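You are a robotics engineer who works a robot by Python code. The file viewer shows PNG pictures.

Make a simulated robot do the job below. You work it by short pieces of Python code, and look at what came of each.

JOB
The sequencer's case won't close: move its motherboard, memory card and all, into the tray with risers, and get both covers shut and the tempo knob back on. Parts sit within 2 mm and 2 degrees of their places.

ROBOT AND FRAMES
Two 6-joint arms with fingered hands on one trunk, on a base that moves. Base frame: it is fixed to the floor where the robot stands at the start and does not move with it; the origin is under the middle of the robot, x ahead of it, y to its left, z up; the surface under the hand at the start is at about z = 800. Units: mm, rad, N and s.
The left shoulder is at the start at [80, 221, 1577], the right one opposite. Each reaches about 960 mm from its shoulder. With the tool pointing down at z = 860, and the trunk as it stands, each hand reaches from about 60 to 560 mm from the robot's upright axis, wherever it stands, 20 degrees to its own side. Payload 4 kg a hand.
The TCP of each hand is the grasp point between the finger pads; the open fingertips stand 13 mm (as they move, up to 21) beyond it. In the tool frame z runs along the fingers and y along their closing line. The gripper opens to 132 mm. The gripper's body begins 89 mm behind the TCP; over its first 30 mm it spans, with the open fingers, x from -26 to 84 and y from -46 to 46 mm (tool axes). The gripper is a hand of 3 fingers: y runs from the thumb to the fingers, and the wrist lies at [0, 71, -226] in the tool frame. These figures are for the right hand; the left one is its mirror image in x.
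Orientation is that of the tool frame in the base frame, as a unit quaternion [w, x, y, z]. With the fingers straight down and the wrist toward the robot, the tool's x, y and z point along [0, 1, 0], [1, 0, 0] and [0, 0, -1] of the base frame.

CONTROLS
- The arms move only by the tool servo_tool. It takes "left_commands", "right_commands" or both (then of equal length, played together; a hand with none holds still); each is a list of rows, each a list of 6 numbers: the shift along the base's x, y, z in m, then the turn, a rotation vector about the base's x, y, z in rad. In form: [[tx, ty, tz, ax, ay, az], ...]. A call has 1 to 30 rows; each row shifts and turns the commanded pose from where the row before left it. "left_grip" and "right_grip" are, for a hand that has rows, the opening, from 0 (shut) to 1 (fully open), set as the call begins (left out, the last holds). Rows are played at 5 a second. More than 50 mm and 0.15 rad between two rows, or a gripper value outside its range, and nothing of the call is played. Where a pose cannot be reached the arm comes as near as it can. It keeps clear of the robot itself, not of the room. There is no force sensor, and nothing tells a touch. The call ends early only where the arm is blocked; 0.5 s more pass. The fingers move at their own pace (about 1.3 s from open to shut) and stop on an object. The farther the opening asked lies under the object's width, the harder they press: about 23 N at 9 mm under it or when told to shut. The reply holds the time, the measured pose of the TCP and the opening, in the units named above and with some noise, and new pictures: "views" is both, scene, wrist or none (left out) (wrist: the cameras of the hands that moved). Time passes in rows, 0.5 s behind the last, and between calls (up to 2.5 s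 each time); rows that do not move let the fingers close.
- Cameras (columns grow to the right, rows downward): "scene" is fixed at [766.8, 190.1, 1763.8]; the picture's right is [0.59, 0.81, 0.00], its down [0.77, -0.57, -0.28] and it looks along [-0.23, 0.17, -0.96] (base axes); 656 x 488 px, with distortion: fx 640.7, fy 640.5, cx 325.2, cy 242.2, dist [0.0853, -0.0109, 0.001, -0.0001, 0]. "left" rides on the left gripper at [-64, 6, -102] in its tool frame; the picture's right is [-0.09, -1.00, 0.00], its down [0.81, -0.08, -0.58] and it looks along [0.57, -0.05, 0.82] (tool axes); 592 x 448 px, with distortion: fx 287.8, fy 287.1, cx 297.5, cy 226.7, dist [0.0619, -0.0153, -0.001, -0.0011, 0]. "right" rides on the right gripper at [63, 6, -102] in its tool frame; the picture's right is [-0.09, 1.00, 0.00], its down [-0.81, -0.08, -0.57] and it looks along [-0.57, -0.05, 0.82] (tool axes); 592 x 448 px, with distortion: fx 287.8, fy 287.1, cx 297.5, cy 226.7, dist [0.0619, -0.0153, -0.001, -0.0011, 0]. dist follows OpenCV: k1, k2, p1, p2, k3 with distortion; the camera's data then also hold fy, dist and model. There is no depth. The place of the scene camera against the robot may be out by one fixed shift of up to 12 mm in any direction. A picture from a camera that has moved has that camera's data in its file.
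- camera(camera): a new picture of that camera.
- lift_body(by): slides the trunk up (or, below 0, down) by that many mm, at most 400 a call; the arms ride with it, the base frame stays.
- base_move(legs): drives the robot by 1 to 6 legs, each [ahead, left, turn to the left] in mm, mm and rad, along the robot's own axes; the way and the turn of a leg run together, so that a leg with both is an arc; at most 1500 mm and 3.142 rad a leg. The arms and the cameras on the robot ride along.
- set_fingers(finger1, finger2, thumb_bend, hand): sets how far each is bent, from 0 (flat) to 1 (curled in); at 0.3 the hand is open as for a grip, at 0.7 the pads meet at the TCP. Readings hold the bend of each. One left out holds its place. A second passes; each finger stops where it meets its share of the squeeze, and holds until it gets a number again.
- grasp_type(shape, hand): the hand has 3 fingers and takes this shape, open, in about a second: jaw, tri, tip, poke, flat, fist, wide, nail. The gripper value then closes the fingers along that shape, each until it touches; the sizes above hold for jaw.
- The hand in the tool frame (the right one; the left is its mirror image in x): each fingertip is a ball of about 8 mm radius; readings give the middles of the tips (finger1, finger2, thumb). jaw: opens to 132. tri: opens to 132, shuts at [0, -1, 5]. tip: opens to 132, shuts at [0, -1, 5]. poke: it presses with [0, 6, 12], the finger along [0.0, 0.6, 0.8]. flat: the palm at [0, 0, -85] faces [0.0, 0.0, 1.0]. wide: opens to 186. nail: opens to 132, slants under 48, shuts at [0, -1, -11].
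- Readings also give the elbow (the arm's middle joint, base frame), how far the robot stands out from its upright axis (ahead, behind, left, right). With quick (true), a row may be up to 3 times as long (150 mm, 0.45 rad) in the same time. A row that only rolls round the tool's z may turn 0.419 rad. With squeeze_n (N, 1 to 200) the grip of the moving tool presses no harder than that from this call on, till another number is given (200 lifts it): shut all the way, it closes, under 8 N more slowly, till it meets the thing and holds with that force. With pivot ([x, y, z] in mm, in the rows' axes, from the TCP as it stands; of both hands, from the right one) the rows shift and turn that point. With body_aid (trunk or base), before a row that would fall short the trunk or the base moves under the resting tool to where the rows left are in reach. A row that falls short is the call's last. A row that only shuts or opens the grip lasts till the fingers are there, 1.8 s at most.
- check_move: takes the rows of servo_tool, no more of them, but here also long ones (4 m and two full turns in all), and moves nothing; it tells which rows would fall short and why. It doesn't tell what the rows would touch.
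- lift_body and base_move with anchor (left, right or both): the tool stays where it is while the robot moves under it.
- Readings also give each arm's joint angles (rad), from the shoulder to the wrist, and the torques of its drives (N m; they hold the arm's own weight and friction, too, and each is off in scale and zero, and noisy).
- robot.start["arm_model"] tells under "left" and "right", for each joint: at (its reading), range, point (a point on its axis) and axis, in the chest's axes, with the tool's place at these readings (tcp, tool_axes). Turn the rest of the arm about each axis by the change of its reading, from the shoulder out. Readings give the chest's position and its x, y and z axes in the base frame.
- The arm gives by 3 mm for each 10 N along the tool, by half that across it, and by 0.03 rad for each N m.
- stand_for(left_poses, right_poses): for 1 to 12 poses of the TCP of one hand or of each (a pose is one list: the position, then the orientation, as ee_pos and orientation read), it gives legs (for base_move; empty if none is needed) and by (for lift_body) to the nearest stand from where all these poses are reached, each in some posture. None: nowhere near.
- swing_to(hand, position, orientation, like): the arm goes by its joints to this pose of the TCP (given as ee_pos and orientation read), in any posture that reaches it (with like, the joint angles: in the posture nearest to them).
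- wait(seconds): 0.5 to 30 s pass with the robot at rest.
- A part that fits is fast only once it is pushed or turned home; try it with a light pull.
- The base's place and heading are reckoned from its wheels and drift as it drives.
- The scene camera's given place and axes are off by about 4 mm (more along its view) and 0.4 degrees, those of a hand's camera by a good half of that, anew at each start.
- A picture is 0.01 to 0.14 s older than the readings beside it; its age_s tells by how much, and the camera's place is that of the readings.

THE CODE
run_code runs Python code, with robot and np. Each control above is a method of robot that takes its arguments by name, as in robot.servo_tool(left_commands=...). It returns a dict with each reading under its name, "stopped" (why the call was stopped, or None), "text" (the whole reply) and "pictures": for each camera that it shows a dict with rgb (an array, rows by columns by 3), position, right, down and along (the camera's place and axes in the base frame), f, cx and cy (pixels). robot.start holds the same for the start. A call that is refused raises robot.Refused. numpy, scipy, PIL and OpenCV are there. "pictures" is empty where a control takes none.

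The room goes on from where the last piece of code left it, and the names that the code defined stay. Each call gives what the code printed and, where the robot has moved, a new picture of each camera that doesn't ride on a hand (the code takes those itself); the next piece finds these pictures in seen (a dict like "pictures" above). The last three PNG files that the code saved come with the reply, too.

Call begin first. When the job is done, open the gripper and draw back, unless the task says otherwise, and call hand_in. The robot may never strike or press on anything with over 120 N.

Request:
begin()

```text
The code runs in /workdir/runs/start0.
t: 0.0
left_ee_pos: [253.3, 740.4, 1042.2]
left_orientation: [0.001, 0.708, 0.706, -0.001]
left_grip_width: 132.0
left_shape: jaw
left_bend: [0.3, 0.3, 0.3]
left_fingertips: [[-12.1, 73.6, 4.5], [12.6, 74.2, 5.0], [0.6, -75.0, 4.8]]
left_joint angles: [1.134, 0.545, 0.0, 1.122, -0.668, -1.922, -1.29]
left_joint torques: [-0.39, 24.75, 0.46, 4.91, -0.49, -0.29, 0.16]
left_elbow: [175.2, 426.1, 1276.6]
right_ee_pos: [566.0, 55.7, 1007.9]
right_orientation: [0.0, 0.707, 0.707, -0.001]
right_grip_width: 131.9
right_shape: jaw
right_bend: [0.3, 0.3, 0.3]
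right_fingertips: [[12.3, 73.7, 5.5], [-12.6, 73.6, 4.4], [0.0, -74.5, 4.3]]
right_joint angles: [-0.459, 0.763, 0.0, 0.635, 0.323, -2.019, 0.506]
right_joint torques: [-1.94, 22.92, 0.25, 6.52, 0.28, -0.22, 0.19]
right_elbow: [335.3, -95.0, 1331.0]
trunk travel left (down, up): [-829.0, 11.0]
robot x, y, heading: [0.3, -0.6, -0.0]
stands out: [701.0, 290.0, 789.0, 313.0]
chest position: [4.1, 3.4, 1577.0]
chest axes: [[1.0, 0.0, -0.0025], [0.0, 1.0, -0.0022], [0.0025, 0.0022, 1.0]]
at 0 s; pictures: scene
```

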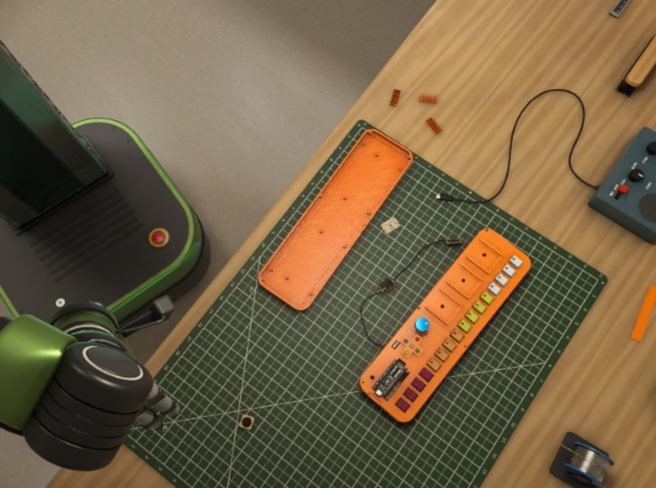

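```python
import cv2, os
from PIL import Image
print(robot.start.keys())
print(robot.start['arm_model'])
p=robot.start['pictures']['scene']
print({k:v for k,v in p.items() if k!='rgb'})
im=Image.fromarray(p['rgb'])
im.crop((220,80,560,450)).resize((1360,1480),Image.LANCZOS).save('a.png')
for c in ['left','right']:
    r=robot.camera(camera=c)
    q=r['pictures'][c]
    print({k:v for k,v in q.items() if k!='rgb'})
    Image.fromarray(q['rgb']).save(c+'.png')
```

```text
dict_keys(['stopped', 'text', 't', 'left_ee_pos', 'left_orientation', 'left_grip_width', 'left_shape', 'left_bend', 'left_fingertips', 'left_joint angles', 'left_joint torques', 'left_elbow', 'right_ee_pos', 'right_orientation', 'right_grip_width', 'right_shape', 'right_bend', 'right_fingertips', 'right_joint angles', 'right_joint torques', 'right_elbow', 'trunk travel left (down, up)', 'robot x, y, heading', 'stands out', 'chest position', 'chest axes', 'pictures', 'arm_model'])
{'left': {'at': [1.13464, 0.54524, 0.0, 1.1226, -0.66794, -1.92126, -1.2891], 'range': [[-1.8675, 1.8675], [-1.15192, 2.16421], [0.0, 0.0], [0.03491, 2.56563], [-2.86234, 2.86234], [-2.00713, 2.00713], [-3.00197, 3.00197]], 'point': [[75.8, 217.2, 104.4], [76.0, 217.4, 0.8], [100.9, 270.5, -95.2], [172.7, 423.7, -299.4], [220.3, 525.9, -326.3], [318.0, 735.6, -303.0], [273.3, 735.8, -356.8]], 'axis': [[-0.0025, -0.0022, 1.0], [0.9064, -0.4224, 0.0014], [0.0, 0.0, 0.0], [0.9064, -0.4224, 0.0014], [-0.4202, -0.9019, -0.0999], [0.7385, -0.276, -0.6151], [0.6395, -0.0024, 0.7688]], 'slides': [False, False, False, False, False, False, False], 'tcp': [248.3, 736.3, -528.9], 'tool_axes': [[-0.0001, 1.0, 0.0032], [1.0, 0.0001, 0.0043], [0.0043, 0.0032, -1.0]]}, 'right': {'at': [-0.45972, 0.76253, 0.0, 0.63478, 0.32236, -2.01952, 0.50632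], 'range': [[-1.8675, 1.8675], [-1.15192, 2.16421], [0.0, 0.0], [0.03491, 2.56563], [-2.86234, 2.86234], [-2.00713, 2.00713], [-3.00197, 3.00197]], 'point': [[75.8, -224.5, 103.5], [76.0, -224.3, -0.2], [145.9, -189.6, -81.3], [333.4, -96.6, -244.2], [424.2, -51.6, -300.1], [629.6, 50.2, -339.5], [584.8, 50.3, -393.3]], 'axis': [[0.0025, 0.0022, -1.0], [0.4437, -0.8962, -0.0008], [0.0, 0.0, 0.0], [0.4437, -0.8962, -0.0008], [0.8831, 0.4374, -0.1694], [0.3726, -0.8736, -0.313], [-0.6399, 0.0024, -0.7685]], 'slides': [False, False, False, False, False, False, False], 'tcp': [559.8, 50.9, -565.4], 'tool_axes': [[0.0, 1.0, 0.0031], [1.0, 0.0, 0.0038], [0.0038, 0.0031, -1.0]]}}
{'position': array([ 766.8,  190.1, 1763.8]), 'right': array([0.5918, 0.8061, 0.    ]), 'down': array([ 0.7732, -0.5676, -0.283 ]), 'along': array([-0.2281,  0.1674, -0.9591]), 'f': 640.7, 'cx': 325.2, 'cy': 242.2, 'fy': 640.5, 'dist': array([ 0.0853, -0.0109,  0.001 , -0.0001,  0.    ]), 'model': 'radial', 'age_s': 0.112}
{'position': array([ 258.6,  679.2, 1144.1]), 'right': array([-0.9957, -0.0925,  0.0022]), 'down': array([-0.0745,  0.8158,  0.5735]), 'along': array([-0.0548,  0.5709, -0.8192]), 'f': 287.8, 'cx': 297.5, 'cy': 226.7, 'fy': 287.1, 'dist': array([ 0.0619, -0.0153, -0.001 , -0.0011,  0.    ]), 'model': 'radial', 'age_s': 0.031}
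{'position': array([ 571.3,  120. , 1109.4]), 'right': array([ 0.9957, -0.0927, -0.0019]), 'down': array([-0.0746, -0.8137,  0.5765]), 'along': array([-0.055 , -0.5738, -0.8171]), 'f': 287.8, 'cx': 297.5, 'cy': 226.7, 'fy': 287.1, 'dist': array([ 0.0619, -0.0153, -0.001 , -0.0011,  0.    ]), 'model': 'radial', 'age_s': 0.04}
at 0 s; pictures: a.png, left.png, right.png
```

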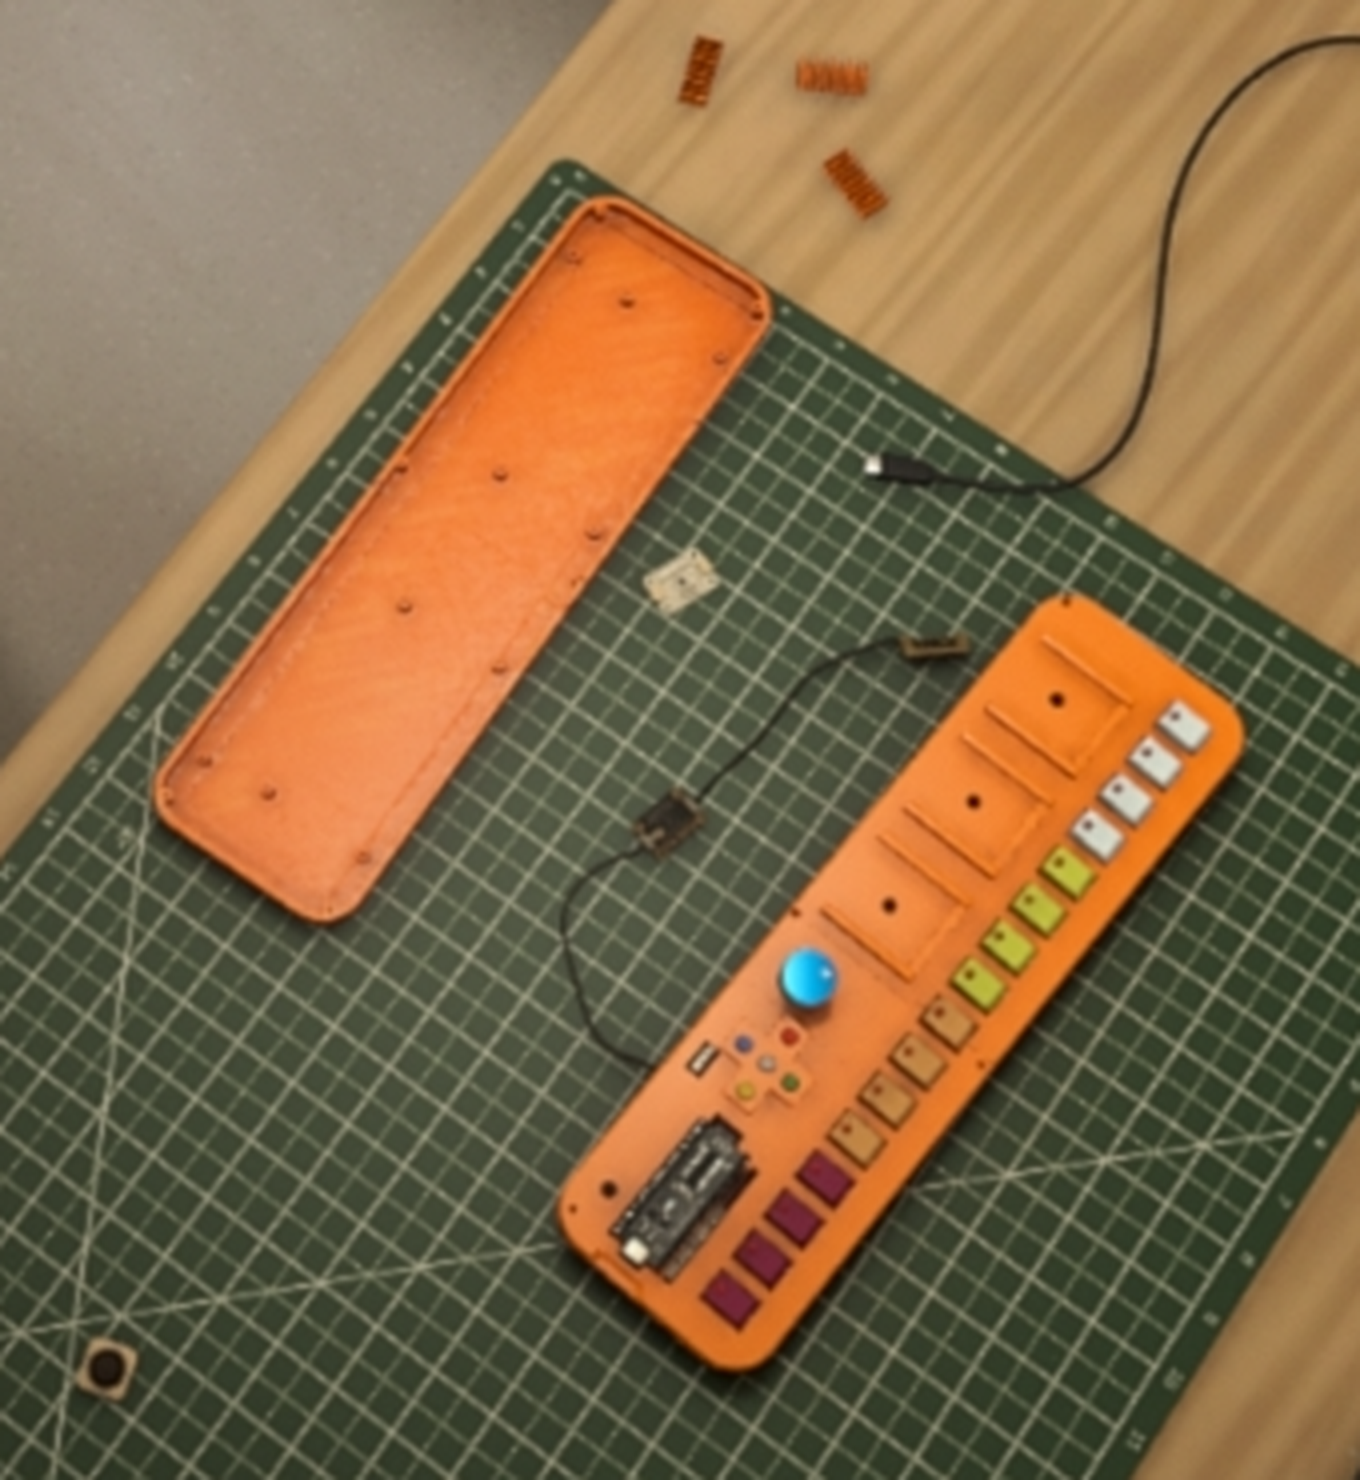

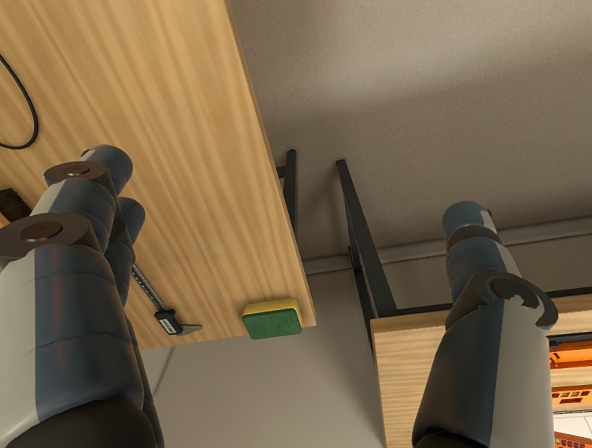

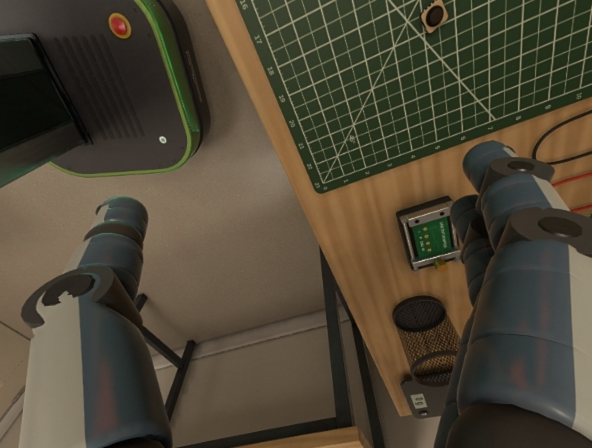

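```python
from scipy.spatial.transform import Rotation as Rot
import pickle
np.set_printoptions(precision=2,suppress=True,linewidth=150)
def camK(p): return np.array([[p['f'],0,p['cx']],[0,p['fy'],p['cy']],[0,0,1.]])
def camR(p): return np.array([p['right'],p['down'],p['along']])
def ray(p,uv):
    uv=np.array(uv,float).reshape(-1,1,2)
    n=cv2.undistortPoints(uv,camK(p),np.array(p['dist'])).reshape(-1,2)
    d=np.c_[n,np.ones(len(n))]@camR(p)
    return d/np.linalg.norm(d,axis=1)[:,None]
def bp(p,uv,z):
    d=ray(p,uv); o=np.array(p['position'])
    return o+d*((z-o[2])/d[:,2])[:,None]
def proj(p,P):
    P=np.array(P,float).reshape(-1,3)
    c=(P-p['position'])@camR(p).T
    k1,k2,p1,p2,k3=p['dist']
    x=c[:,0]/c[:,2];y=c[:,1]/c[:,2];r2=x*x+y*y
    f=1+k1*r2+k2*r2*r2+k3*r2**3
    xd=x*f+2*p1*x*y+p2*(r2+2*x*x); yd=y*f+p1*(r2+2*y*y)+2*p2*x*y
    return np.c_[p['f']*xd+p['cx'],p['fy']*yd+p['cy']]
def tri(obs):
    A=np.zeros((3,3));b=np.zeros(3)
    for p,uv in obs:
        d=ray(p,uv)[0];M=np.eye(3)-np.outer(d,d);A+=M;b+=M@p['position']
    X=np.linalg.solve(A,b)
    return X,[np.round(proj(p,X)[0]-uv,1) for p,uv in obs]
S0=robot.start['pictures']['scene']
def a2s(u,v): return (220+(u+.5)/4-.5,80+(v+.5)/4-.5)
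for n,(u,v),z in [('tray c1',(595,180),815),('tray c2',(785,300),815),('tray c3',(335,935),815),('tray c4',(140,805),815),
  ('s1',(1060,580),825),('s2',(1260,725),825),('s3',(745,1385),825),('s4',(545,1225),825),('knob',(808,977),840),('white',(680,580),800),('spk',(107,1368),800),('matc',(565,150),800),('edge1',(610,0),800),('edge2',(0,760),800),('chip',(668,822),803),('conn',(935,647),803)]:
    print(n,bp(S0,a2s(u,v),z))
```

```text
tray c1 [[421.81 530.48 815.  ]]
tray c2 [[509.09 559.67 815.  ]]
tray c3 [[611.2  263.86 815.  ]]
tray c4 [[527.13 233.38 815.  ]]
s1 [[665.41 567.54 825.  ]]
s2 [[753.12 590.21 825.  ]]
s3 [[825.98 286.48 825.  ]]
s4 [[741.7  262.77 825.  ]]
knob [[728.62 390.81 840.  ]]
white [[574.46 457.51 800.  ]]
spk [[687.33 107.82 800.  ]]
matc [[398.12 534.12 800.  ]]
edge1 [[353.91 591.29 800.  ]]
edge2 [[476.66 200.71 800.  ]]
chip [[649.22 393.06 803.  ]]
conn [[655.44 519.69 803.  ]]
at 0 s; pictures: none, as the robot has not moved
```

```python
from scipy.optimize import least_squares
AM=robot.start['arm_model']
ST=dict(robot.start)
def q2R(q): return Rot.from_quat([q[1],q[2],q[3],q[0]]).as_matrix()
def R2q(R):
    q=Rot.from_matrix(R).as_quat(); return [float(q[3]),float(q[0]),float(q[1]),float(q[2])]
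def rv(v): return Rot.from_rotvec(v).as_matrix()
def fk(h,q,pts=False):
    m=AM[h];R=np.eye(3);t=np.zeros(3);P=[]
    for i in range(7):
        a=np.array(m['axis'][i]);p=np.array(m['point'][i])
        P.append(R@p+t)
        if i==2: continue
        Ri=rv(a/np.linalg.norm(a)*(q[i]-m['at'][i]))
        t=t+R@(p-Ri@p);R=R@Ri
    T=R@np.array(m['tcp'])+t; O=R@np.array(m['tool_axes']).T
    return (T,O,np.array(P)) if pts else (T,O)
IDX=[0,1,3,4,5,6]
def ik_chest(h,p,R,q0):
    lo=np.array([AM[h]['range'][i][0] for i in IDX]);hi=np.array([AM[h]['range'][i][1] for i in IDX])
    def f(x):
        q=np.zeros(7);q[IDX]=x;T,O=fk(h,q)
        return np.r_[(T-p)/200,Rot.from_matrix(O@R.T).as_rotvec()]
    x0=np.clip(np.array(q0)[IDX],lo+1e-3,hi-1e-3)
    s=least_squares(f,x0,bounds=(lo,hi),max_nfev=60)
    q=np.zeros(7);q[IDX]=s.x
    return q,np.linalg.norm(s.fun),min((s.x-lo).min(),(hi-s.x).min())
def Rdown(yaw):
    # tool y along (cos yaw, sin yaw)
    y=np.array([np.cos(yaw),np.sin(yaw),0]);z=np.array([0,0,-1.]);return np.c_[np.cross(y,z),y,z]
print(Rdown(0))
for h,yy in [('right',-50)]:
  for cz in [1577,1450,1350]:
    for x in [380,500,620]:
      out=[]
      for yaw in range(-180,180,45):
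        best=None
        for q0 in [[0,.7,0,.9,0,-1.2,0],[0,.7,0,.9,0,-1.2,2.5],[0,.7,0,.9,0,-1.2,-2.5]]:
            q,e,m=ik_chest(h,np.array([x,yy,815-cz]),Rdown(np.radians(yaw)),q0)
            if e<2e-3 and (best is None or m>best[1]): best=(q,m)
        out.append('%d:%s'%(yaw,'--' if best is None else '%.2f'%best[1]))
      print(h,cz,x,out)
print(bp(S0,[(200,240),(150,160),(190,275)],250),bp(S0,[(200,240)],150))
```

```text
[[-0.  1.  0.]
 [ 1.  0.  0.]
 [ 0.  0. -1.]]
right 1577 380 ['-180:0.89', '-135:0.46', '-90:0.93', '-45:0.47', '0:0.23', '45:0.20', '90:0.37', '135:0.76']
right 1577 500 ['-180:0.69', '-135:0.70', '-90:0.75', '-45:--', '0:--', '45:--', '90:--', '135:0.75']
right 1577 620 ['-180:--', '-135:--', '-90:--', '-45:--', '0:--', '45:--', '90:--', '135:--']
right 1450 380 ['-180:0.63', '-135:0.28', '-90:0.63', '-45:0.14', '0:--', '45:--', '90:0.01', '135:0.46']
right 1450 500 ['-180:0.43', '-135:0.44', '-90:0.60', '-45:0.17', '0:--', '45:--', '90:0.17', '135:0.61']
right 1450 620 ['-180:0.35', '-135:0.58', '-90:0.72', '-45:--', '0:--', '45:--', '90:--', '135:0.80']
right 1350 380 ['-180:0.47', '-135:0.20', '-90:0.40', '-45:--', '0:--', '45:--', '90:--', '135:0.24']
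right 1350 500 ['-180:0.32', '-135:0.33', '-90:0.38', '-45:--', '0:--', '45:--', '90:--', '135:0.38']
right 1350 620 ['-180:0.25', '-135:0.44', '-90:0.46', '-45:0.08', '0:--', '45:--', '90:0.15', '135:0.55']
[[220.06 209.62 250.  ]
 [-32.41 224.47 250.  ]
 [279.98 142.01 250.  ]] [[183.95 210.91 150.  ]]
at 0 s; pictures: none, as the robot has not moved
```

```python
def upd(r):
    for k,v in r.items():
        if k not in('pictures','text'): ST[k]=v
    if r.get('stopped'): print('STOPPED',r['stopped'])
    return r
def pose(h): return np.array(ST[h+'_ee_pos'],float),q2R(ST[h+'_orientation'])
def yawof(R): return np.degrees(np.arctan2(R[1,1],R[0,1]))
for h,p in [('right',[400,-150,1080]),('left',[330,260,1080])]:
    q,e,m=ik_chest(h,np.array(p)-np.array(ST['chest position']),Rdown(np.pi),[0,.7,0,.9,0,-1.2,0])
    print(q,e,m)
    try:
        r=upd(robot.swing_to(hand=h,position=p,orientation=R2q(Rdown(np.pi)),like=list(map(float,q))))
        print(r['text'])
    except robot.Refused as ex: print(ex)
```

```text
[-0.04 -0.34  0.    2.28  0.19 -1.2   3.  ] 0.2641450963852796 4.440892098500626e-16
t: 4.9
left_ee_pos: [253.1, 739.9, 1042.0]
left_orientation: [0.0, 0.708, 0.706, -0.002]
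left_grip_width: 132.0
left_shape: jaw
left_bend: [0.3, 0.3, 0.3]
left_fingertips: [[-12.1, 73.6, 4.5], [12.6, 74.2, 5.0], [0.6, -75.0, 4.8]]
left_joint angles: [1.133, 0.55, 0.0, 1.112, -0.668, -1.92, -1.285]
left_joint torques: [-0.72, 24.67, 0.42, 4.83, -0.51, -0.32, 0.17]
left_elbow: [176.2, 424.4, 1279.1]
right_ee_pos: [399.5, -149.5, 1079.9]
right_orientation: [0.001, 0.708, -0.707, -0.001]
right_grip_width: 131.9
right_shape: jaw
right_bend: [0.3, 0.3, 0.3]
right_fingertips: [[12.3, 73.7, 5.5], [-12.6, 73.6, 4.4], [0.0, -74.5, 4.3]]
right_joint angles: [-0.269, -0.293, 0.0, 2.269, -0.175, -1.3, -2.885]
right_joint torques: [-1.71, 4.55, 0.25, 7.92, -0.06, 0.73, 0.13]
right_elbow: [11.9, -240.7, 1207.9]
trunk travel left (down, up): [-829.0, 11.0]
robot x, y, heading: [0.3, -0.6, -0.0]
stands out: [486.0, 290.0, 789.0, 307.0]
chest position: [2.2, 1.3, 1577.9]
chest axes: [[1.0, 0.0, -0.0013], [0.0, 1.0, -0.0015], [0.0013, 0.0015, 1.0]]
[-0.04 -0.55  0.    2.41 -0.18 -1.15 -3.  ] 0.17790453718565233 4.440892098500626e-16
t: 10.2
left_ee_pos: [329.8, 260.5, 1080.9]
left_orientation: [0.0, -0.706, 0.708, 0.003]
left_grip_width: 132.0
left_shape: jaw
left_bend: [0.3, 0.3, 0.3]
left_fingertips: [[-12.1, 73.6, 4.5], [12.6, 74.2, 5.0], [0.6, -75.0, 4.8]]
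left_joint angles: [0.213, -0.518, 0.0, 2.416, 0.143, -1.215, 2.923]
left_joint torques: [0.11, -0.34, 0.46, 5.43, 0.0, 0.53, 0.12]
left_elbow: [-69.1, 189.8, 1231.5]
right_ee_pos: [400.4, -151.5, 1079.7]
right_orientation: [0.0, -0.707, 0.707, 0.002]
right_grip_width: 131.9
right_shape: jaw
right_bend: [0.3, 0.3, 0.3]
right_fingertips: [[12.3, 73.7, 5.5], [-12.6, 73.6, 4.4], [0.0, -74.5, 4.3]]
right_joint angles: [-0.271, -0.291, 0.0, 2.267, -0.176, -1.302, -2.883]
right_joint torques: [-2.18, 4.95, 0.17, 7.48, -0.16, 0.65, 0.18]
right_elbow: [10.0, -239.0, 1208.2]
trunk travel left (down, up): [-829.0, 11.0]
robot x, y, heading: [0.3, -0.6, -0.0]
stands out: [486.0, 290.0, 349.0, 309.0]
chest position: [1.4, -0.5, 1575.9]
chest axes: [[1.0, 0.0, -0.0006], [0.0, 1.0, -0.0001], [0.0006, 0.0001, 1.0]]
at 10 s; pictures: scene
```

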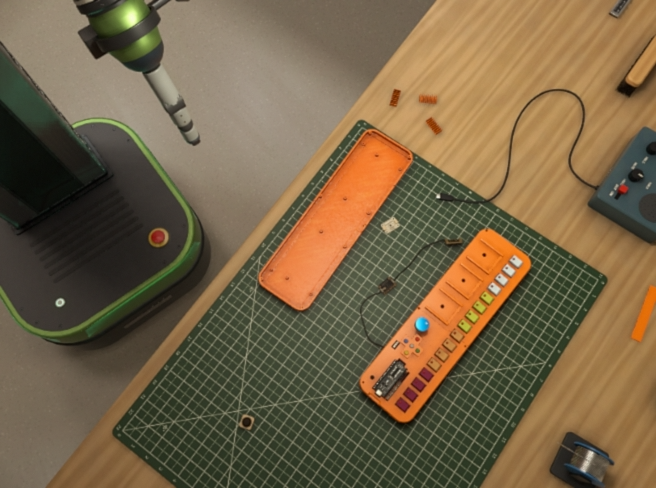

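```python
TH=0.304
r=upd(robot.base_move(legs=[[0,0,TH],[0,200,0],[200,0,0]]))
print(r['text'])
```

```text
t: 14.7
left_ee_pos: [356.6, 604.8, 1080.0]
left_orientation: [-0.001, 0.814, -0.581, 0.0]
left_grip_width: 132.0
left_shape: jaw
left_bend: [0.3, 0.3, 0.3]
left_fingertips: [[-12.1, 73.6, 4.5], [12.6, 74.2, 5.0], [0.6, -75.0, 4.8]]
left_joint angles: [0.215, -0.518, 0.0, 2.416, 0.148, -1.211, 2.92]
left_joint torques: [-0.25, -0.03, 0.37, 5.42, -0.07, 0.55, 0.12]
left_elbow: [1.7, 406.3, 1233.6]
right_ee_pos: [556.8, 239.5, 1081.1]
right_orientation: [0.001, 0.814, -0.58, -0.002]
right_grip_width: 131.9
right_shape: jaw
right_bend: [0.3, 0.3, 0.3]
right_fingertips: [[12.3, 73.7, 5.5], [-12.6, 73.6, 4.4], [0.0, -74.5, 4.3]]
right_joint angles: [-0.271, -0.291, 0.0, 2.267, -0.176, -1.302, -2.883]
right_joint torques: [-2.17, 4.84, 0.08, 7.83, -0.13, 0.59, 0.16]
right_elbow: [216.9, 26.4, 1205.7]
trunk travel left (down, up): [-829.0, 11.0]
robot x, y, heading: [132.5, 250.2, 0.334]
stands out: [487.0, 290.0, 349.0, 309.0]
chest position: [131.2, 252.4, 1575.8]
chest axes: [[0.9452, 0.3265, -0.0022], [-0.3265, 0.9452, -0.0001], [0.002, 0.0008, 1.0]]
at 15 s; pictures: scene
```

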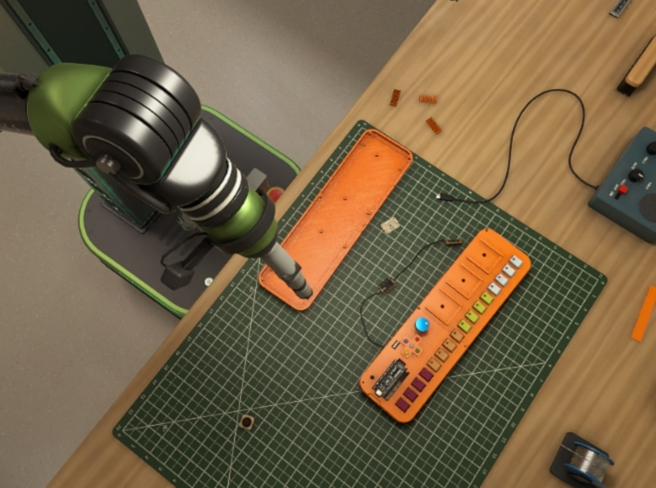

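```python
RT=rv([0,0,TH])  # table->base
def pose(h): return RT.T@np.array(ST[h+'_ee_pos'],float),RT.T@q2R(ST[h+'_orientation'])
def toT(p):
    q=dict(p)
    for k in('position','right','down','along'): q[k]=RT.T@np.array(p[k],float)
    return q
PICS={}
def snap(c,name=None,save=True,scale=2):
    r=robot.camera(camera=c); upd(r)
    p=toT(r['pictures'][c])
    if c!='scene' and (c+'_ee_pos') in r: p['tcp'],p['R']=pose(c)
    if name:
        PICS[name]=p
        if save: 
            im=Image.fromarray(p['rgb']); im.resize((im.width*scale,im.height*scale),Image.BICUBIC).save(name+'.png')
    return p
def crop(p,box,s,fn,grid=False):
    im=Image.fromarray(p['rgb']).crop(box);im=im.resize((im.width*s,im.height*s),Image.BICUBIC)
    im.save(fn); return im
CMD={}
def sync(h): CMD[h]=pose(h)
def mkrows(p0,R0,p1,R1,n):
    d=RT@(p1-p0)/1000/n; w=RT@Rot.from_matrix(R1@R0.T).as_rotvec()/n
    return [[float(x) for x in np.r_[d,w]]]*n
def nrows(p0,R0,p1,R1,step,astep):
    return max(1,int(np.ceil(np.linalg.norm(p1-p0)/step-1e-6)),int(np.ceil(Rot.from_matrix(R1@R0.T).magnitude()/astep-1e-6)))
def show(h):
    p,R=pose(h); print(h,'pos',p,'yaw %.1f'%yawof(R),'z',np.round(R[:,2],3),'w',ST[h+'_grip_width'],'q',ST[h+'_joint angles'])
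def go(h,p=None,R=None,d=None,step=35,astep=0.12,grip=None,pad=0,quiet=False,**kw):
    p0,R0=CMD[h]
    p1=p0.copy() if p is None else np.array(p,float)
    if d is not None: p1=p1+np.array(d,float)
    R1=R0 if R is None else R
    n=nrows(p0,R0,p1,R1,step,astep)
    rows=mkrows(p0,R0,p1,R1,n)+[[0.]*6]*pad
    ok=True
    while rows:
        a={h+'_commands':rows[:30]}
        if grip is not None: a[h+'_grip']=float(grip)
        r=upd(robot.servo_tool(**a,**kw)); rows=rows[30:]
        if r['stopped']: ok=False;break
    CMD[h]=(p1,R1)
    if not ok: sync(h); print(r['text'][:300])
    if not quiet: show(h)
    global LAST; LAST=r
    return ok
def chk(h,p,R,step=40,astep=0.14):
    p0,R0=CMD[h];p1=np.array(p,float)
    r=robot.check_move(**{h+'_commands':mkrows(p0,R0,p1,R,1)})
    return r['text']
sync('left');sync('right')
show('left');show('right')
p=snap('right','r0');snap('left','l0')
print(p.keys())
print(chk('right',[780,60,950],Rdown(np.pi)))
```

```text
left pos [ 521.29  470.32 1080.  ] yaw -178.5 z [ 0.  0. -1.] w 132.0 q [0.215, -0.518, 0.0, 2.416, 0.148, -1.211, 2.92]
right pos [ 602.96   61.85 1081.1 ] yaw -178.4 z [-0.  0. -1.] w 131.9 q [-0.271, -0.291, 0.0, 2.267, -0.176, -1.302, -2.883]
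dict_keys(['position', 'right', 'down', 'along', 'f', 'cx', 'cy', 'fy', 'dist', 'model', 'age_s', 'rgb'])
every row is in reach
right fingertips at the last pose, as now bent (base frame): [[658.0, 257.0, 944.0], [651.0, 280.0, 944.0], [797.0, 313.0, 945.0]]
at 15 s; pictures: scene, r0.png, l0.png
```

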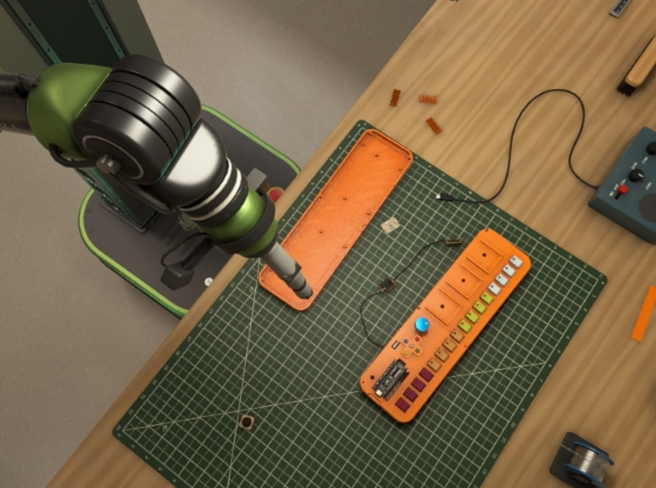

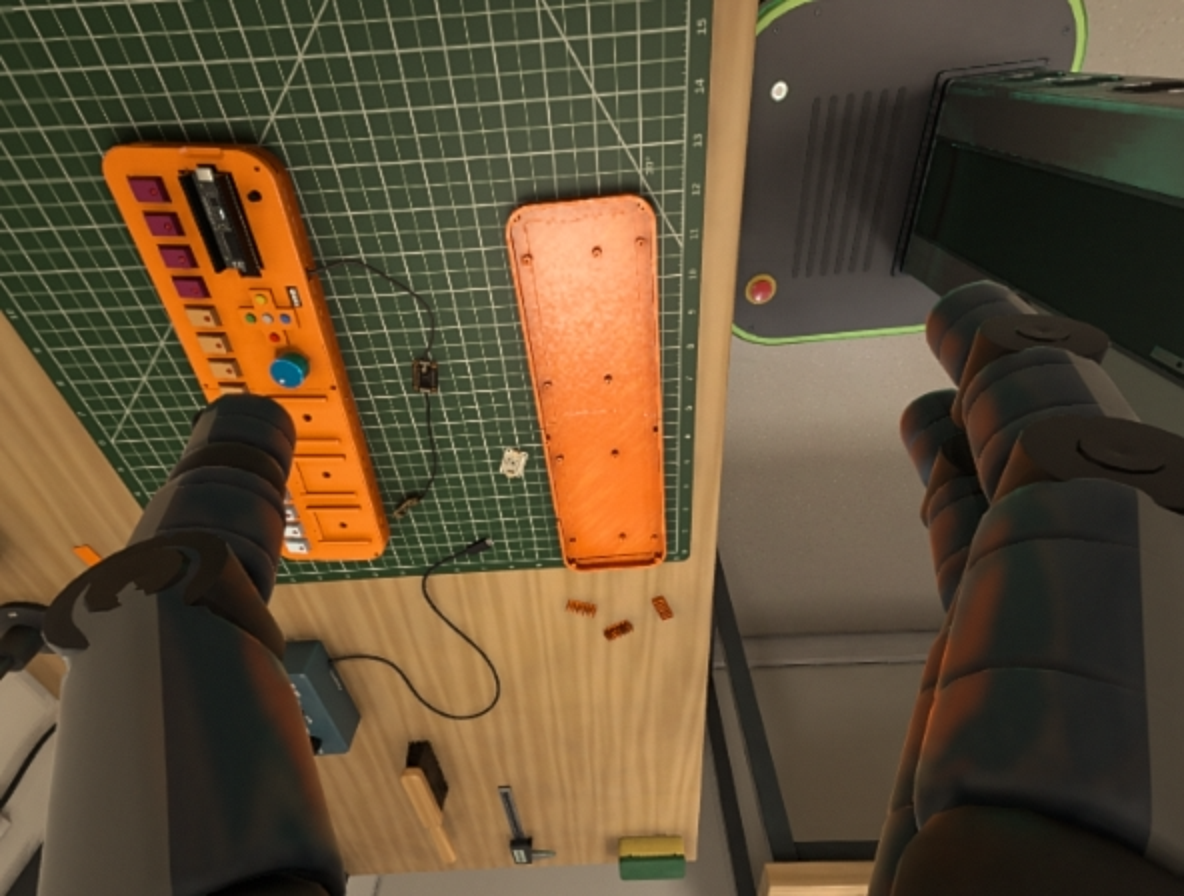

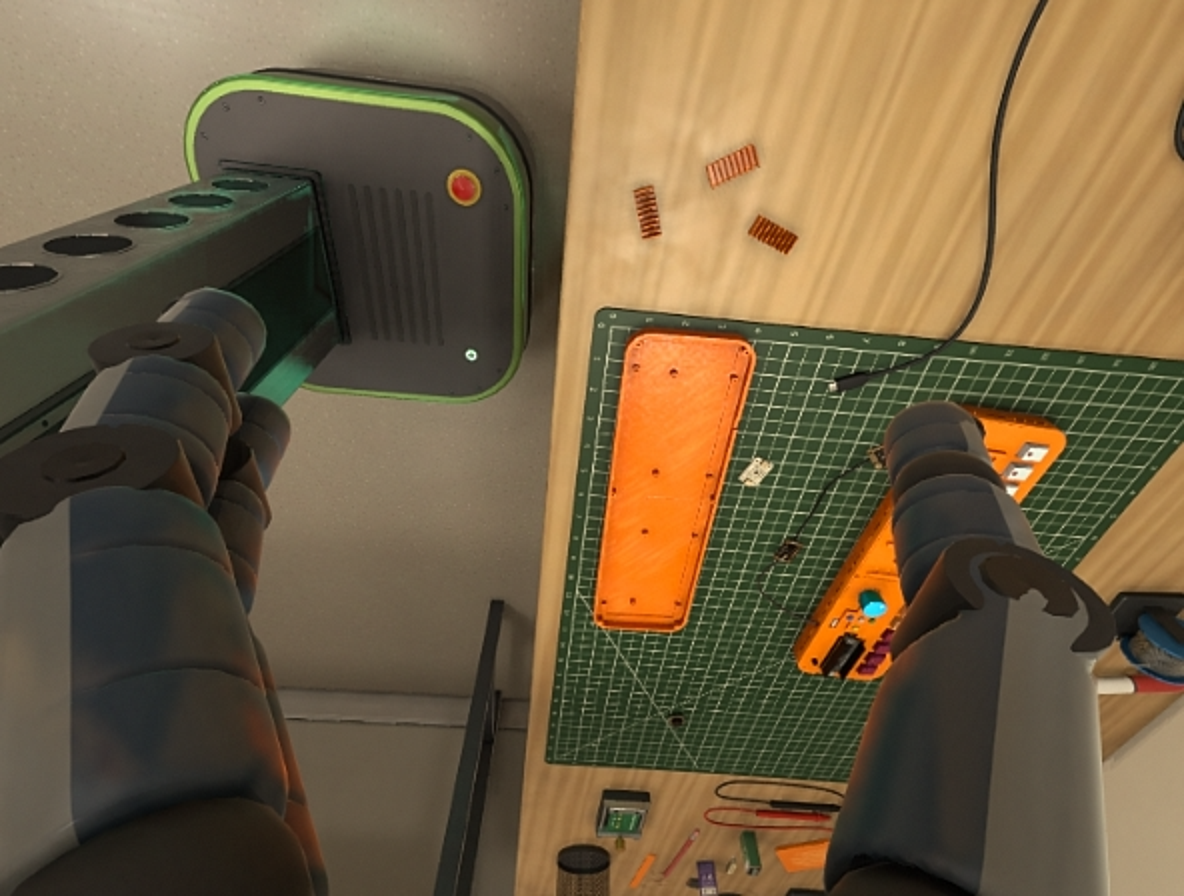

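```python
r=upd(robot.base_move(legs=[[80,0,0]]))
r=upd(robot.lift_body(by=-80))
print(ST['robot x, y, heading'],ST['chest position'])
sync('left');sync('right');show('left');show('right')
print(chk('right',[835,20,940],Rdown(np.pi)))
go('right',[835,20,940],Rdown(np.pi))
snap('right','r1')
```

```text
[200.8, 275.3, 0.336] [205.0, 277.5, 1495.9]
left pos [ 598.87  473.76 1001.  ] yaw -178.6 z [ 0.  0. -1.] w 132.0 q [0.215, -0.52, 0.0, 2.419, 0.147, -1.211, 2.922]
right pos [678.99  63.99 999.3 ] yaw -178.3 z [-0.  0. -1.] w 131.9 q [-0.271, -0.293, 0.0, 2.271, -0.175, -1.302, -2.885]
right hand would fall short: row 1 (row 1: joint 6 at its end (1 is at the shoulder); short by 32.0 mm and 0.0 rad; no clear posture reaches the last pose from here; it does with the base 71.0 mm ahead and 71.0 to the left; it does with the tool turned by [0.07, -0.244, 0.0] rad about the base axes; with body_aid the robot looks for a place from which the rows are in reach)
right fingertips at the last pose, as now bent (base frame): [[725.0, 236.0, 936.0], [717.0, 259.0, 936.0], [863.0, 292.0, 937.0]]
right pos [804.12  30.91 951.7 ] yaw 179.7 z [ 0. -0. -1.] w 131.9 q [-0.096, -0.016, 0.0, 1.862, -0.093, -1.15, -3.007]
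at 20 s; pictures: scene, r1.png
```

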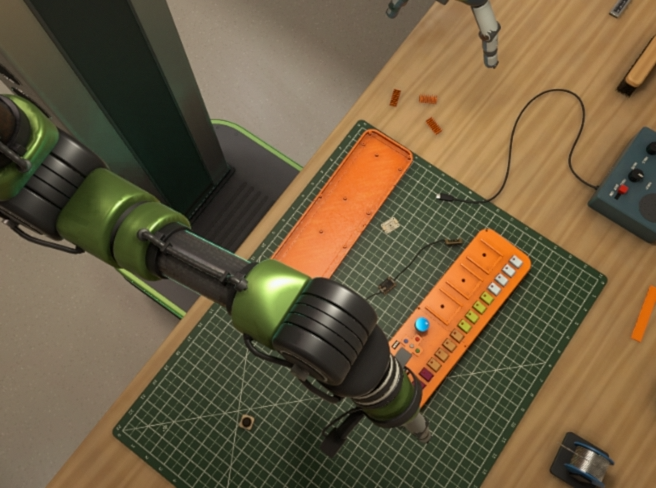

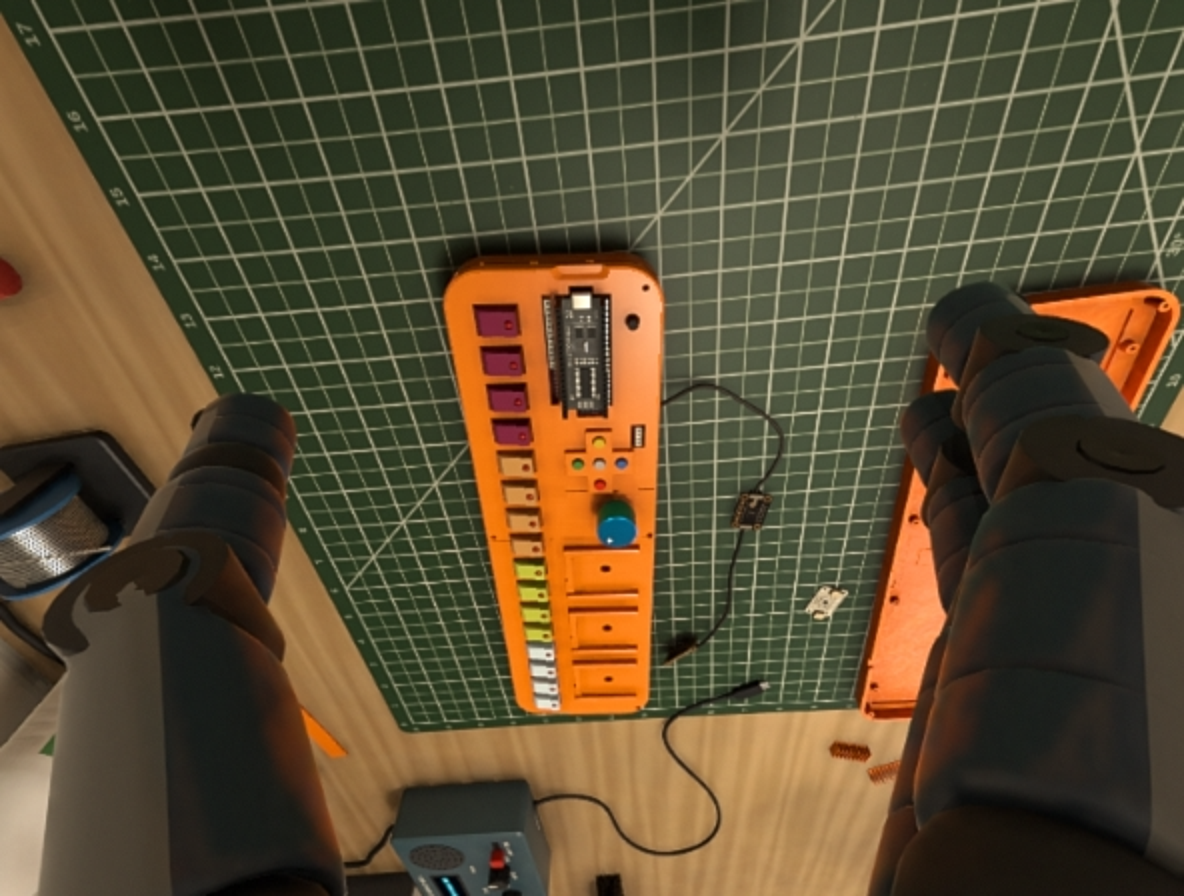

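```python
print(LAST['text'][:700]); print({k:v for k,v in LAST.items() if k not in ST and k not in('text',)})
sync('right')
crop(PICS['r1'],(200,110,420,370),5,'a.png')
def chest():
    return RT.T@np.array(ST['chest position']), RT.T@np.array(ST['chest axes']).T
def ikT(h,p,R,q0=None,dz=0):
    c,C=chest(); c=c+[0,0,dz]
    if q0 is None: q0=ST[h+'_joint angles']
    return ik_chest(h,C.T@(np.array(p,float)-c),C.T@R,q0)
def pathchk(h,p1,R1,n=8):
    p0,R0=CMD[h];q=ST[h+'_joint angles'];w=Rot.from_matrix(R1@R0.T).as_rotvec();mm=9
    for i in range(1,n+1):
        q,e,m=ikT(h,p0+(np.array(p1)-p0)*i/n,rv(w*i/n)@R0,q); mm=min(mm,m)
        if e>3e-3: return False,i,q,e
    return True,mm,q,e
def allik(h,p,R):
    out=[]
    for q5,q6 in[(0,-1.2),(1.5,-1),(-1.5,-1),(0,1),(1.5,1),(-1.5,1)]:
      for q7 in(-2,0,2):
        q,e,m=ikT(h,p,R,[0,.3,0,1.6,q5,q6,q7])
        if e<2e-3 and not any(np.abs(q-o[1]).max()<.05 for o in out): out.append((m,q))
    return sorted(out,key=lambda o:-o[0])
for h in('left','right'): print(ikT(h,*pose(h)),ST[h+'_joint angles'])
```

```text
t: 20.4
left_ee_pos: [430.9, 630.3, 998.1]
left_orientation: [-0.001, 0.813, -0.582, 0.0]
left_grip_width: 132.0
left_shape: jaw
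left_bend: [0.3, 0.3, 0.3]
left_fingertips: [[-12.1, 73.6, 4.5], [12.6, 74.2, 5.0], [0.6, -75.0, 4.8]]
left_joint angles: [0.215, -0.52, 0.0, 2.416, 0.148, -1.211, 2.922]
left_joint torques: [-0.35, -0.12, 0.35, 5.43, -0.05, 0.7, 0.15]
left_elbow: [75.0, 429.3, 1153.1]
right_ee_pos: [758.0, 270.2, 951.7]
right_orientation: [0.0, 0.805, -0.594, 0.002]
right_grip_width: 131.9
right_shape: jaw
right_bend: [0.3, 0.3, 0.3]
right_fingertips: [[12.3, 73.7, 5.5], [-12.6, 73.6, 4.4], [0.0, -74.5, 4.3]]
right_joint angles: [-0.096, -0.016, 0.0, 1.862, -0.093, -1.15, -3.007]

{}
(array([ 0.23, -0.51,  0.  ,  2.4 ,  0.16, -1.21,  2.91]), np.float64(1.814621805902054e-14), np.float64(0.09404005827477846)) [0.215, -0.52, 0.0, 2.416, 0.148, -1.211, 2.922]
(array([-0.1 , -0.01,  0.  ,  1.85, -0.1 , -1.15, -3.  ]), np.float64(2.4212791025605665e-11), np.float64(0.004436017360140099)) [-0.096, -0.016, 0.0, 1.862, -0.093, -1.15, -3.007]
at 20 s; pictures: a.png
```

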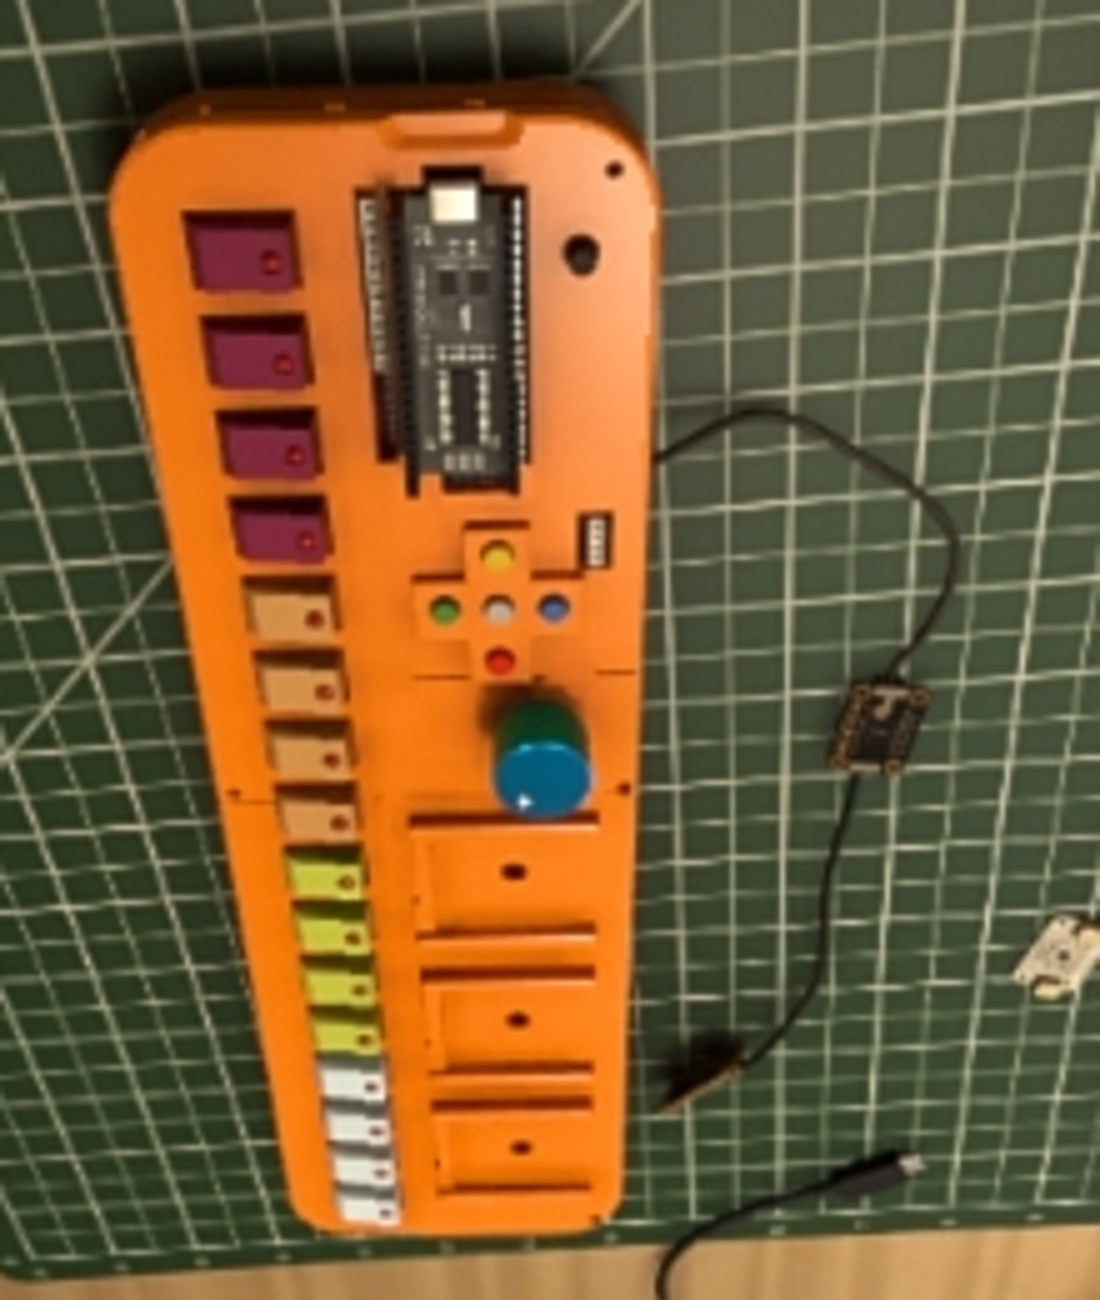

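```python
def go(h,p=None,R=None,d=None,step=35,astep=0.12,grip=None,pad=0,quiet=False,check=True,**kw):
    global LAST
    p0,R0=CMD[h]
    p1=p0.copy() if p is None else np.array(p,float)
    if d is not None: p1=p1+np.array(d,float)
    R1=R0 if R is None else R
    n=nrows(p0,R0,p1,R1,step,astep)
    rows=mkrows(p0,R0,p1,R1,n)+[[0.]*6]*pad
    if check and (np.linalg.norm(p1-p0)>10 or Rot.from_matrix(R1@R0.T).magnitude()>.03):
        t=robot.check_move(**{h+'_commands':mkrows(p0,R0,p1,R1,min(n,30))})['text']
        if not t.startswith('every row'): raise Exception(t)
    ok=True
    while rows:
        a={h+'_commands':rows[:30]}
        if grip is not None: a[h+'_grip']=float(grip)
        r=upd(robot.servo_tool(**a,**kw)); rows=rows[30:]
        if r['stopped']: ok=False;break
    CMD[h]=(p1,R1); LAST=r
    extra=[l for l in r['text'].split('\n') if not l.startswith(('t:','left_','right_','trunk','robot x','stands','chest'))]
    if extra: print(extra)
    e=pose(h)[0]-p1
    if not ok: sync(h)
    if not quiet or np.linalg.norm(e)>3: show(h); print('  err',e)
    return ok
print(tri([(PICS['r1'],(617/2,528/2)),(PICS['r0'],(288/2,374/2)),(PICS['l0'],(875/2,607/2))]))
print(tri([(PICS['r1'],(632/2,321/2)),(PICS['r0'],(255/2,196/2)),(PICS['l0'],(815/2,662/2))]))
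print(tri([(PICS['r1'],(605/2,569/2)),(PICS['r0'],(307/2,417/2))]))
for y in(90,110,-90): print(y,allik('right',[830,100,900],Rdown(np.radians(y))))
```

```text
(array([806.6 , 161.83, 839.79]), [array([ 0.3, -0.8]), array([ 1.4, -0. ]), array([1.3, 0.5])])
(array([792.13,  59.98, 825.03]), [array([ 0.6, -1.4]), array([1.4, 0.6]), array([1. , 0.3])])
(array([815.81, 202.1 , 828.25]), [array([ 0.4, -0.8]), array([-0.4,  0.6])])
90 [(np.float64(0.17602088357881418), array([-0.35,  0.34,  0.  ,  1.25, -0.67, -1.83, -1.29])), (np.float64(0.17584250567550175), array([-0.35,  0.34,  0.  ,  1.25,  2.48,  1.83,  1.86]))]
110 [(np.float64(0.366493092615519), array([-0.36,  0.27,  0.  ,  1.35, -0.7 , -1.64, -1.57])), (np.float64(0.366369286866697), array([-0.36,  0.27,  0.  ,  1.35,  2.44,  1.64,  1.57]))]
-90 [(np.float64(0.4500836642722741), array([-0.07,  0.24,  0.  ,  1.39,  0.69, -1.56,  1.69])), (np.float64(0.41279199489111296), array([-0.07,  0.24,  0.  ,  1.39, -2.45,  1.56, -1.45]))]
at 20 s; pictures: none, as the robot has not moved
```

```python
def Rd(y): return Rdown(np.radians(y))
go('right',[790,100,930],Rd(135))
go('right',[790,110,890],Rd(95))
snap('right','r2',scale=3)
```

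```text
["right joints allow a turn about the tool's z of: [0.873, -0.873]"]
right pos [790.65 100.54 928.1 ] yaw 134.8 z [ 0.  0. -1.] w 131.9 q [-0.386, 0.08, 0.0, 1.684, -0.646, -1.489, -1.979]
  err [ 0.65  0.54 -1.9 ]
["right joints allow a turn about the tool's z of: [0.349, -1.571]"]
right pos [790.64 113.22 889.7 ] yaw 95.2 z [ 0. -0. -1.] w 131.9 q [-0.412, 0.222, 0.0, 1.389, -0.674, -1.824, -1.321]
  err [ 0.64  3.22 -0.3 ]
at 24 s; pictures: scene, r2.png
```

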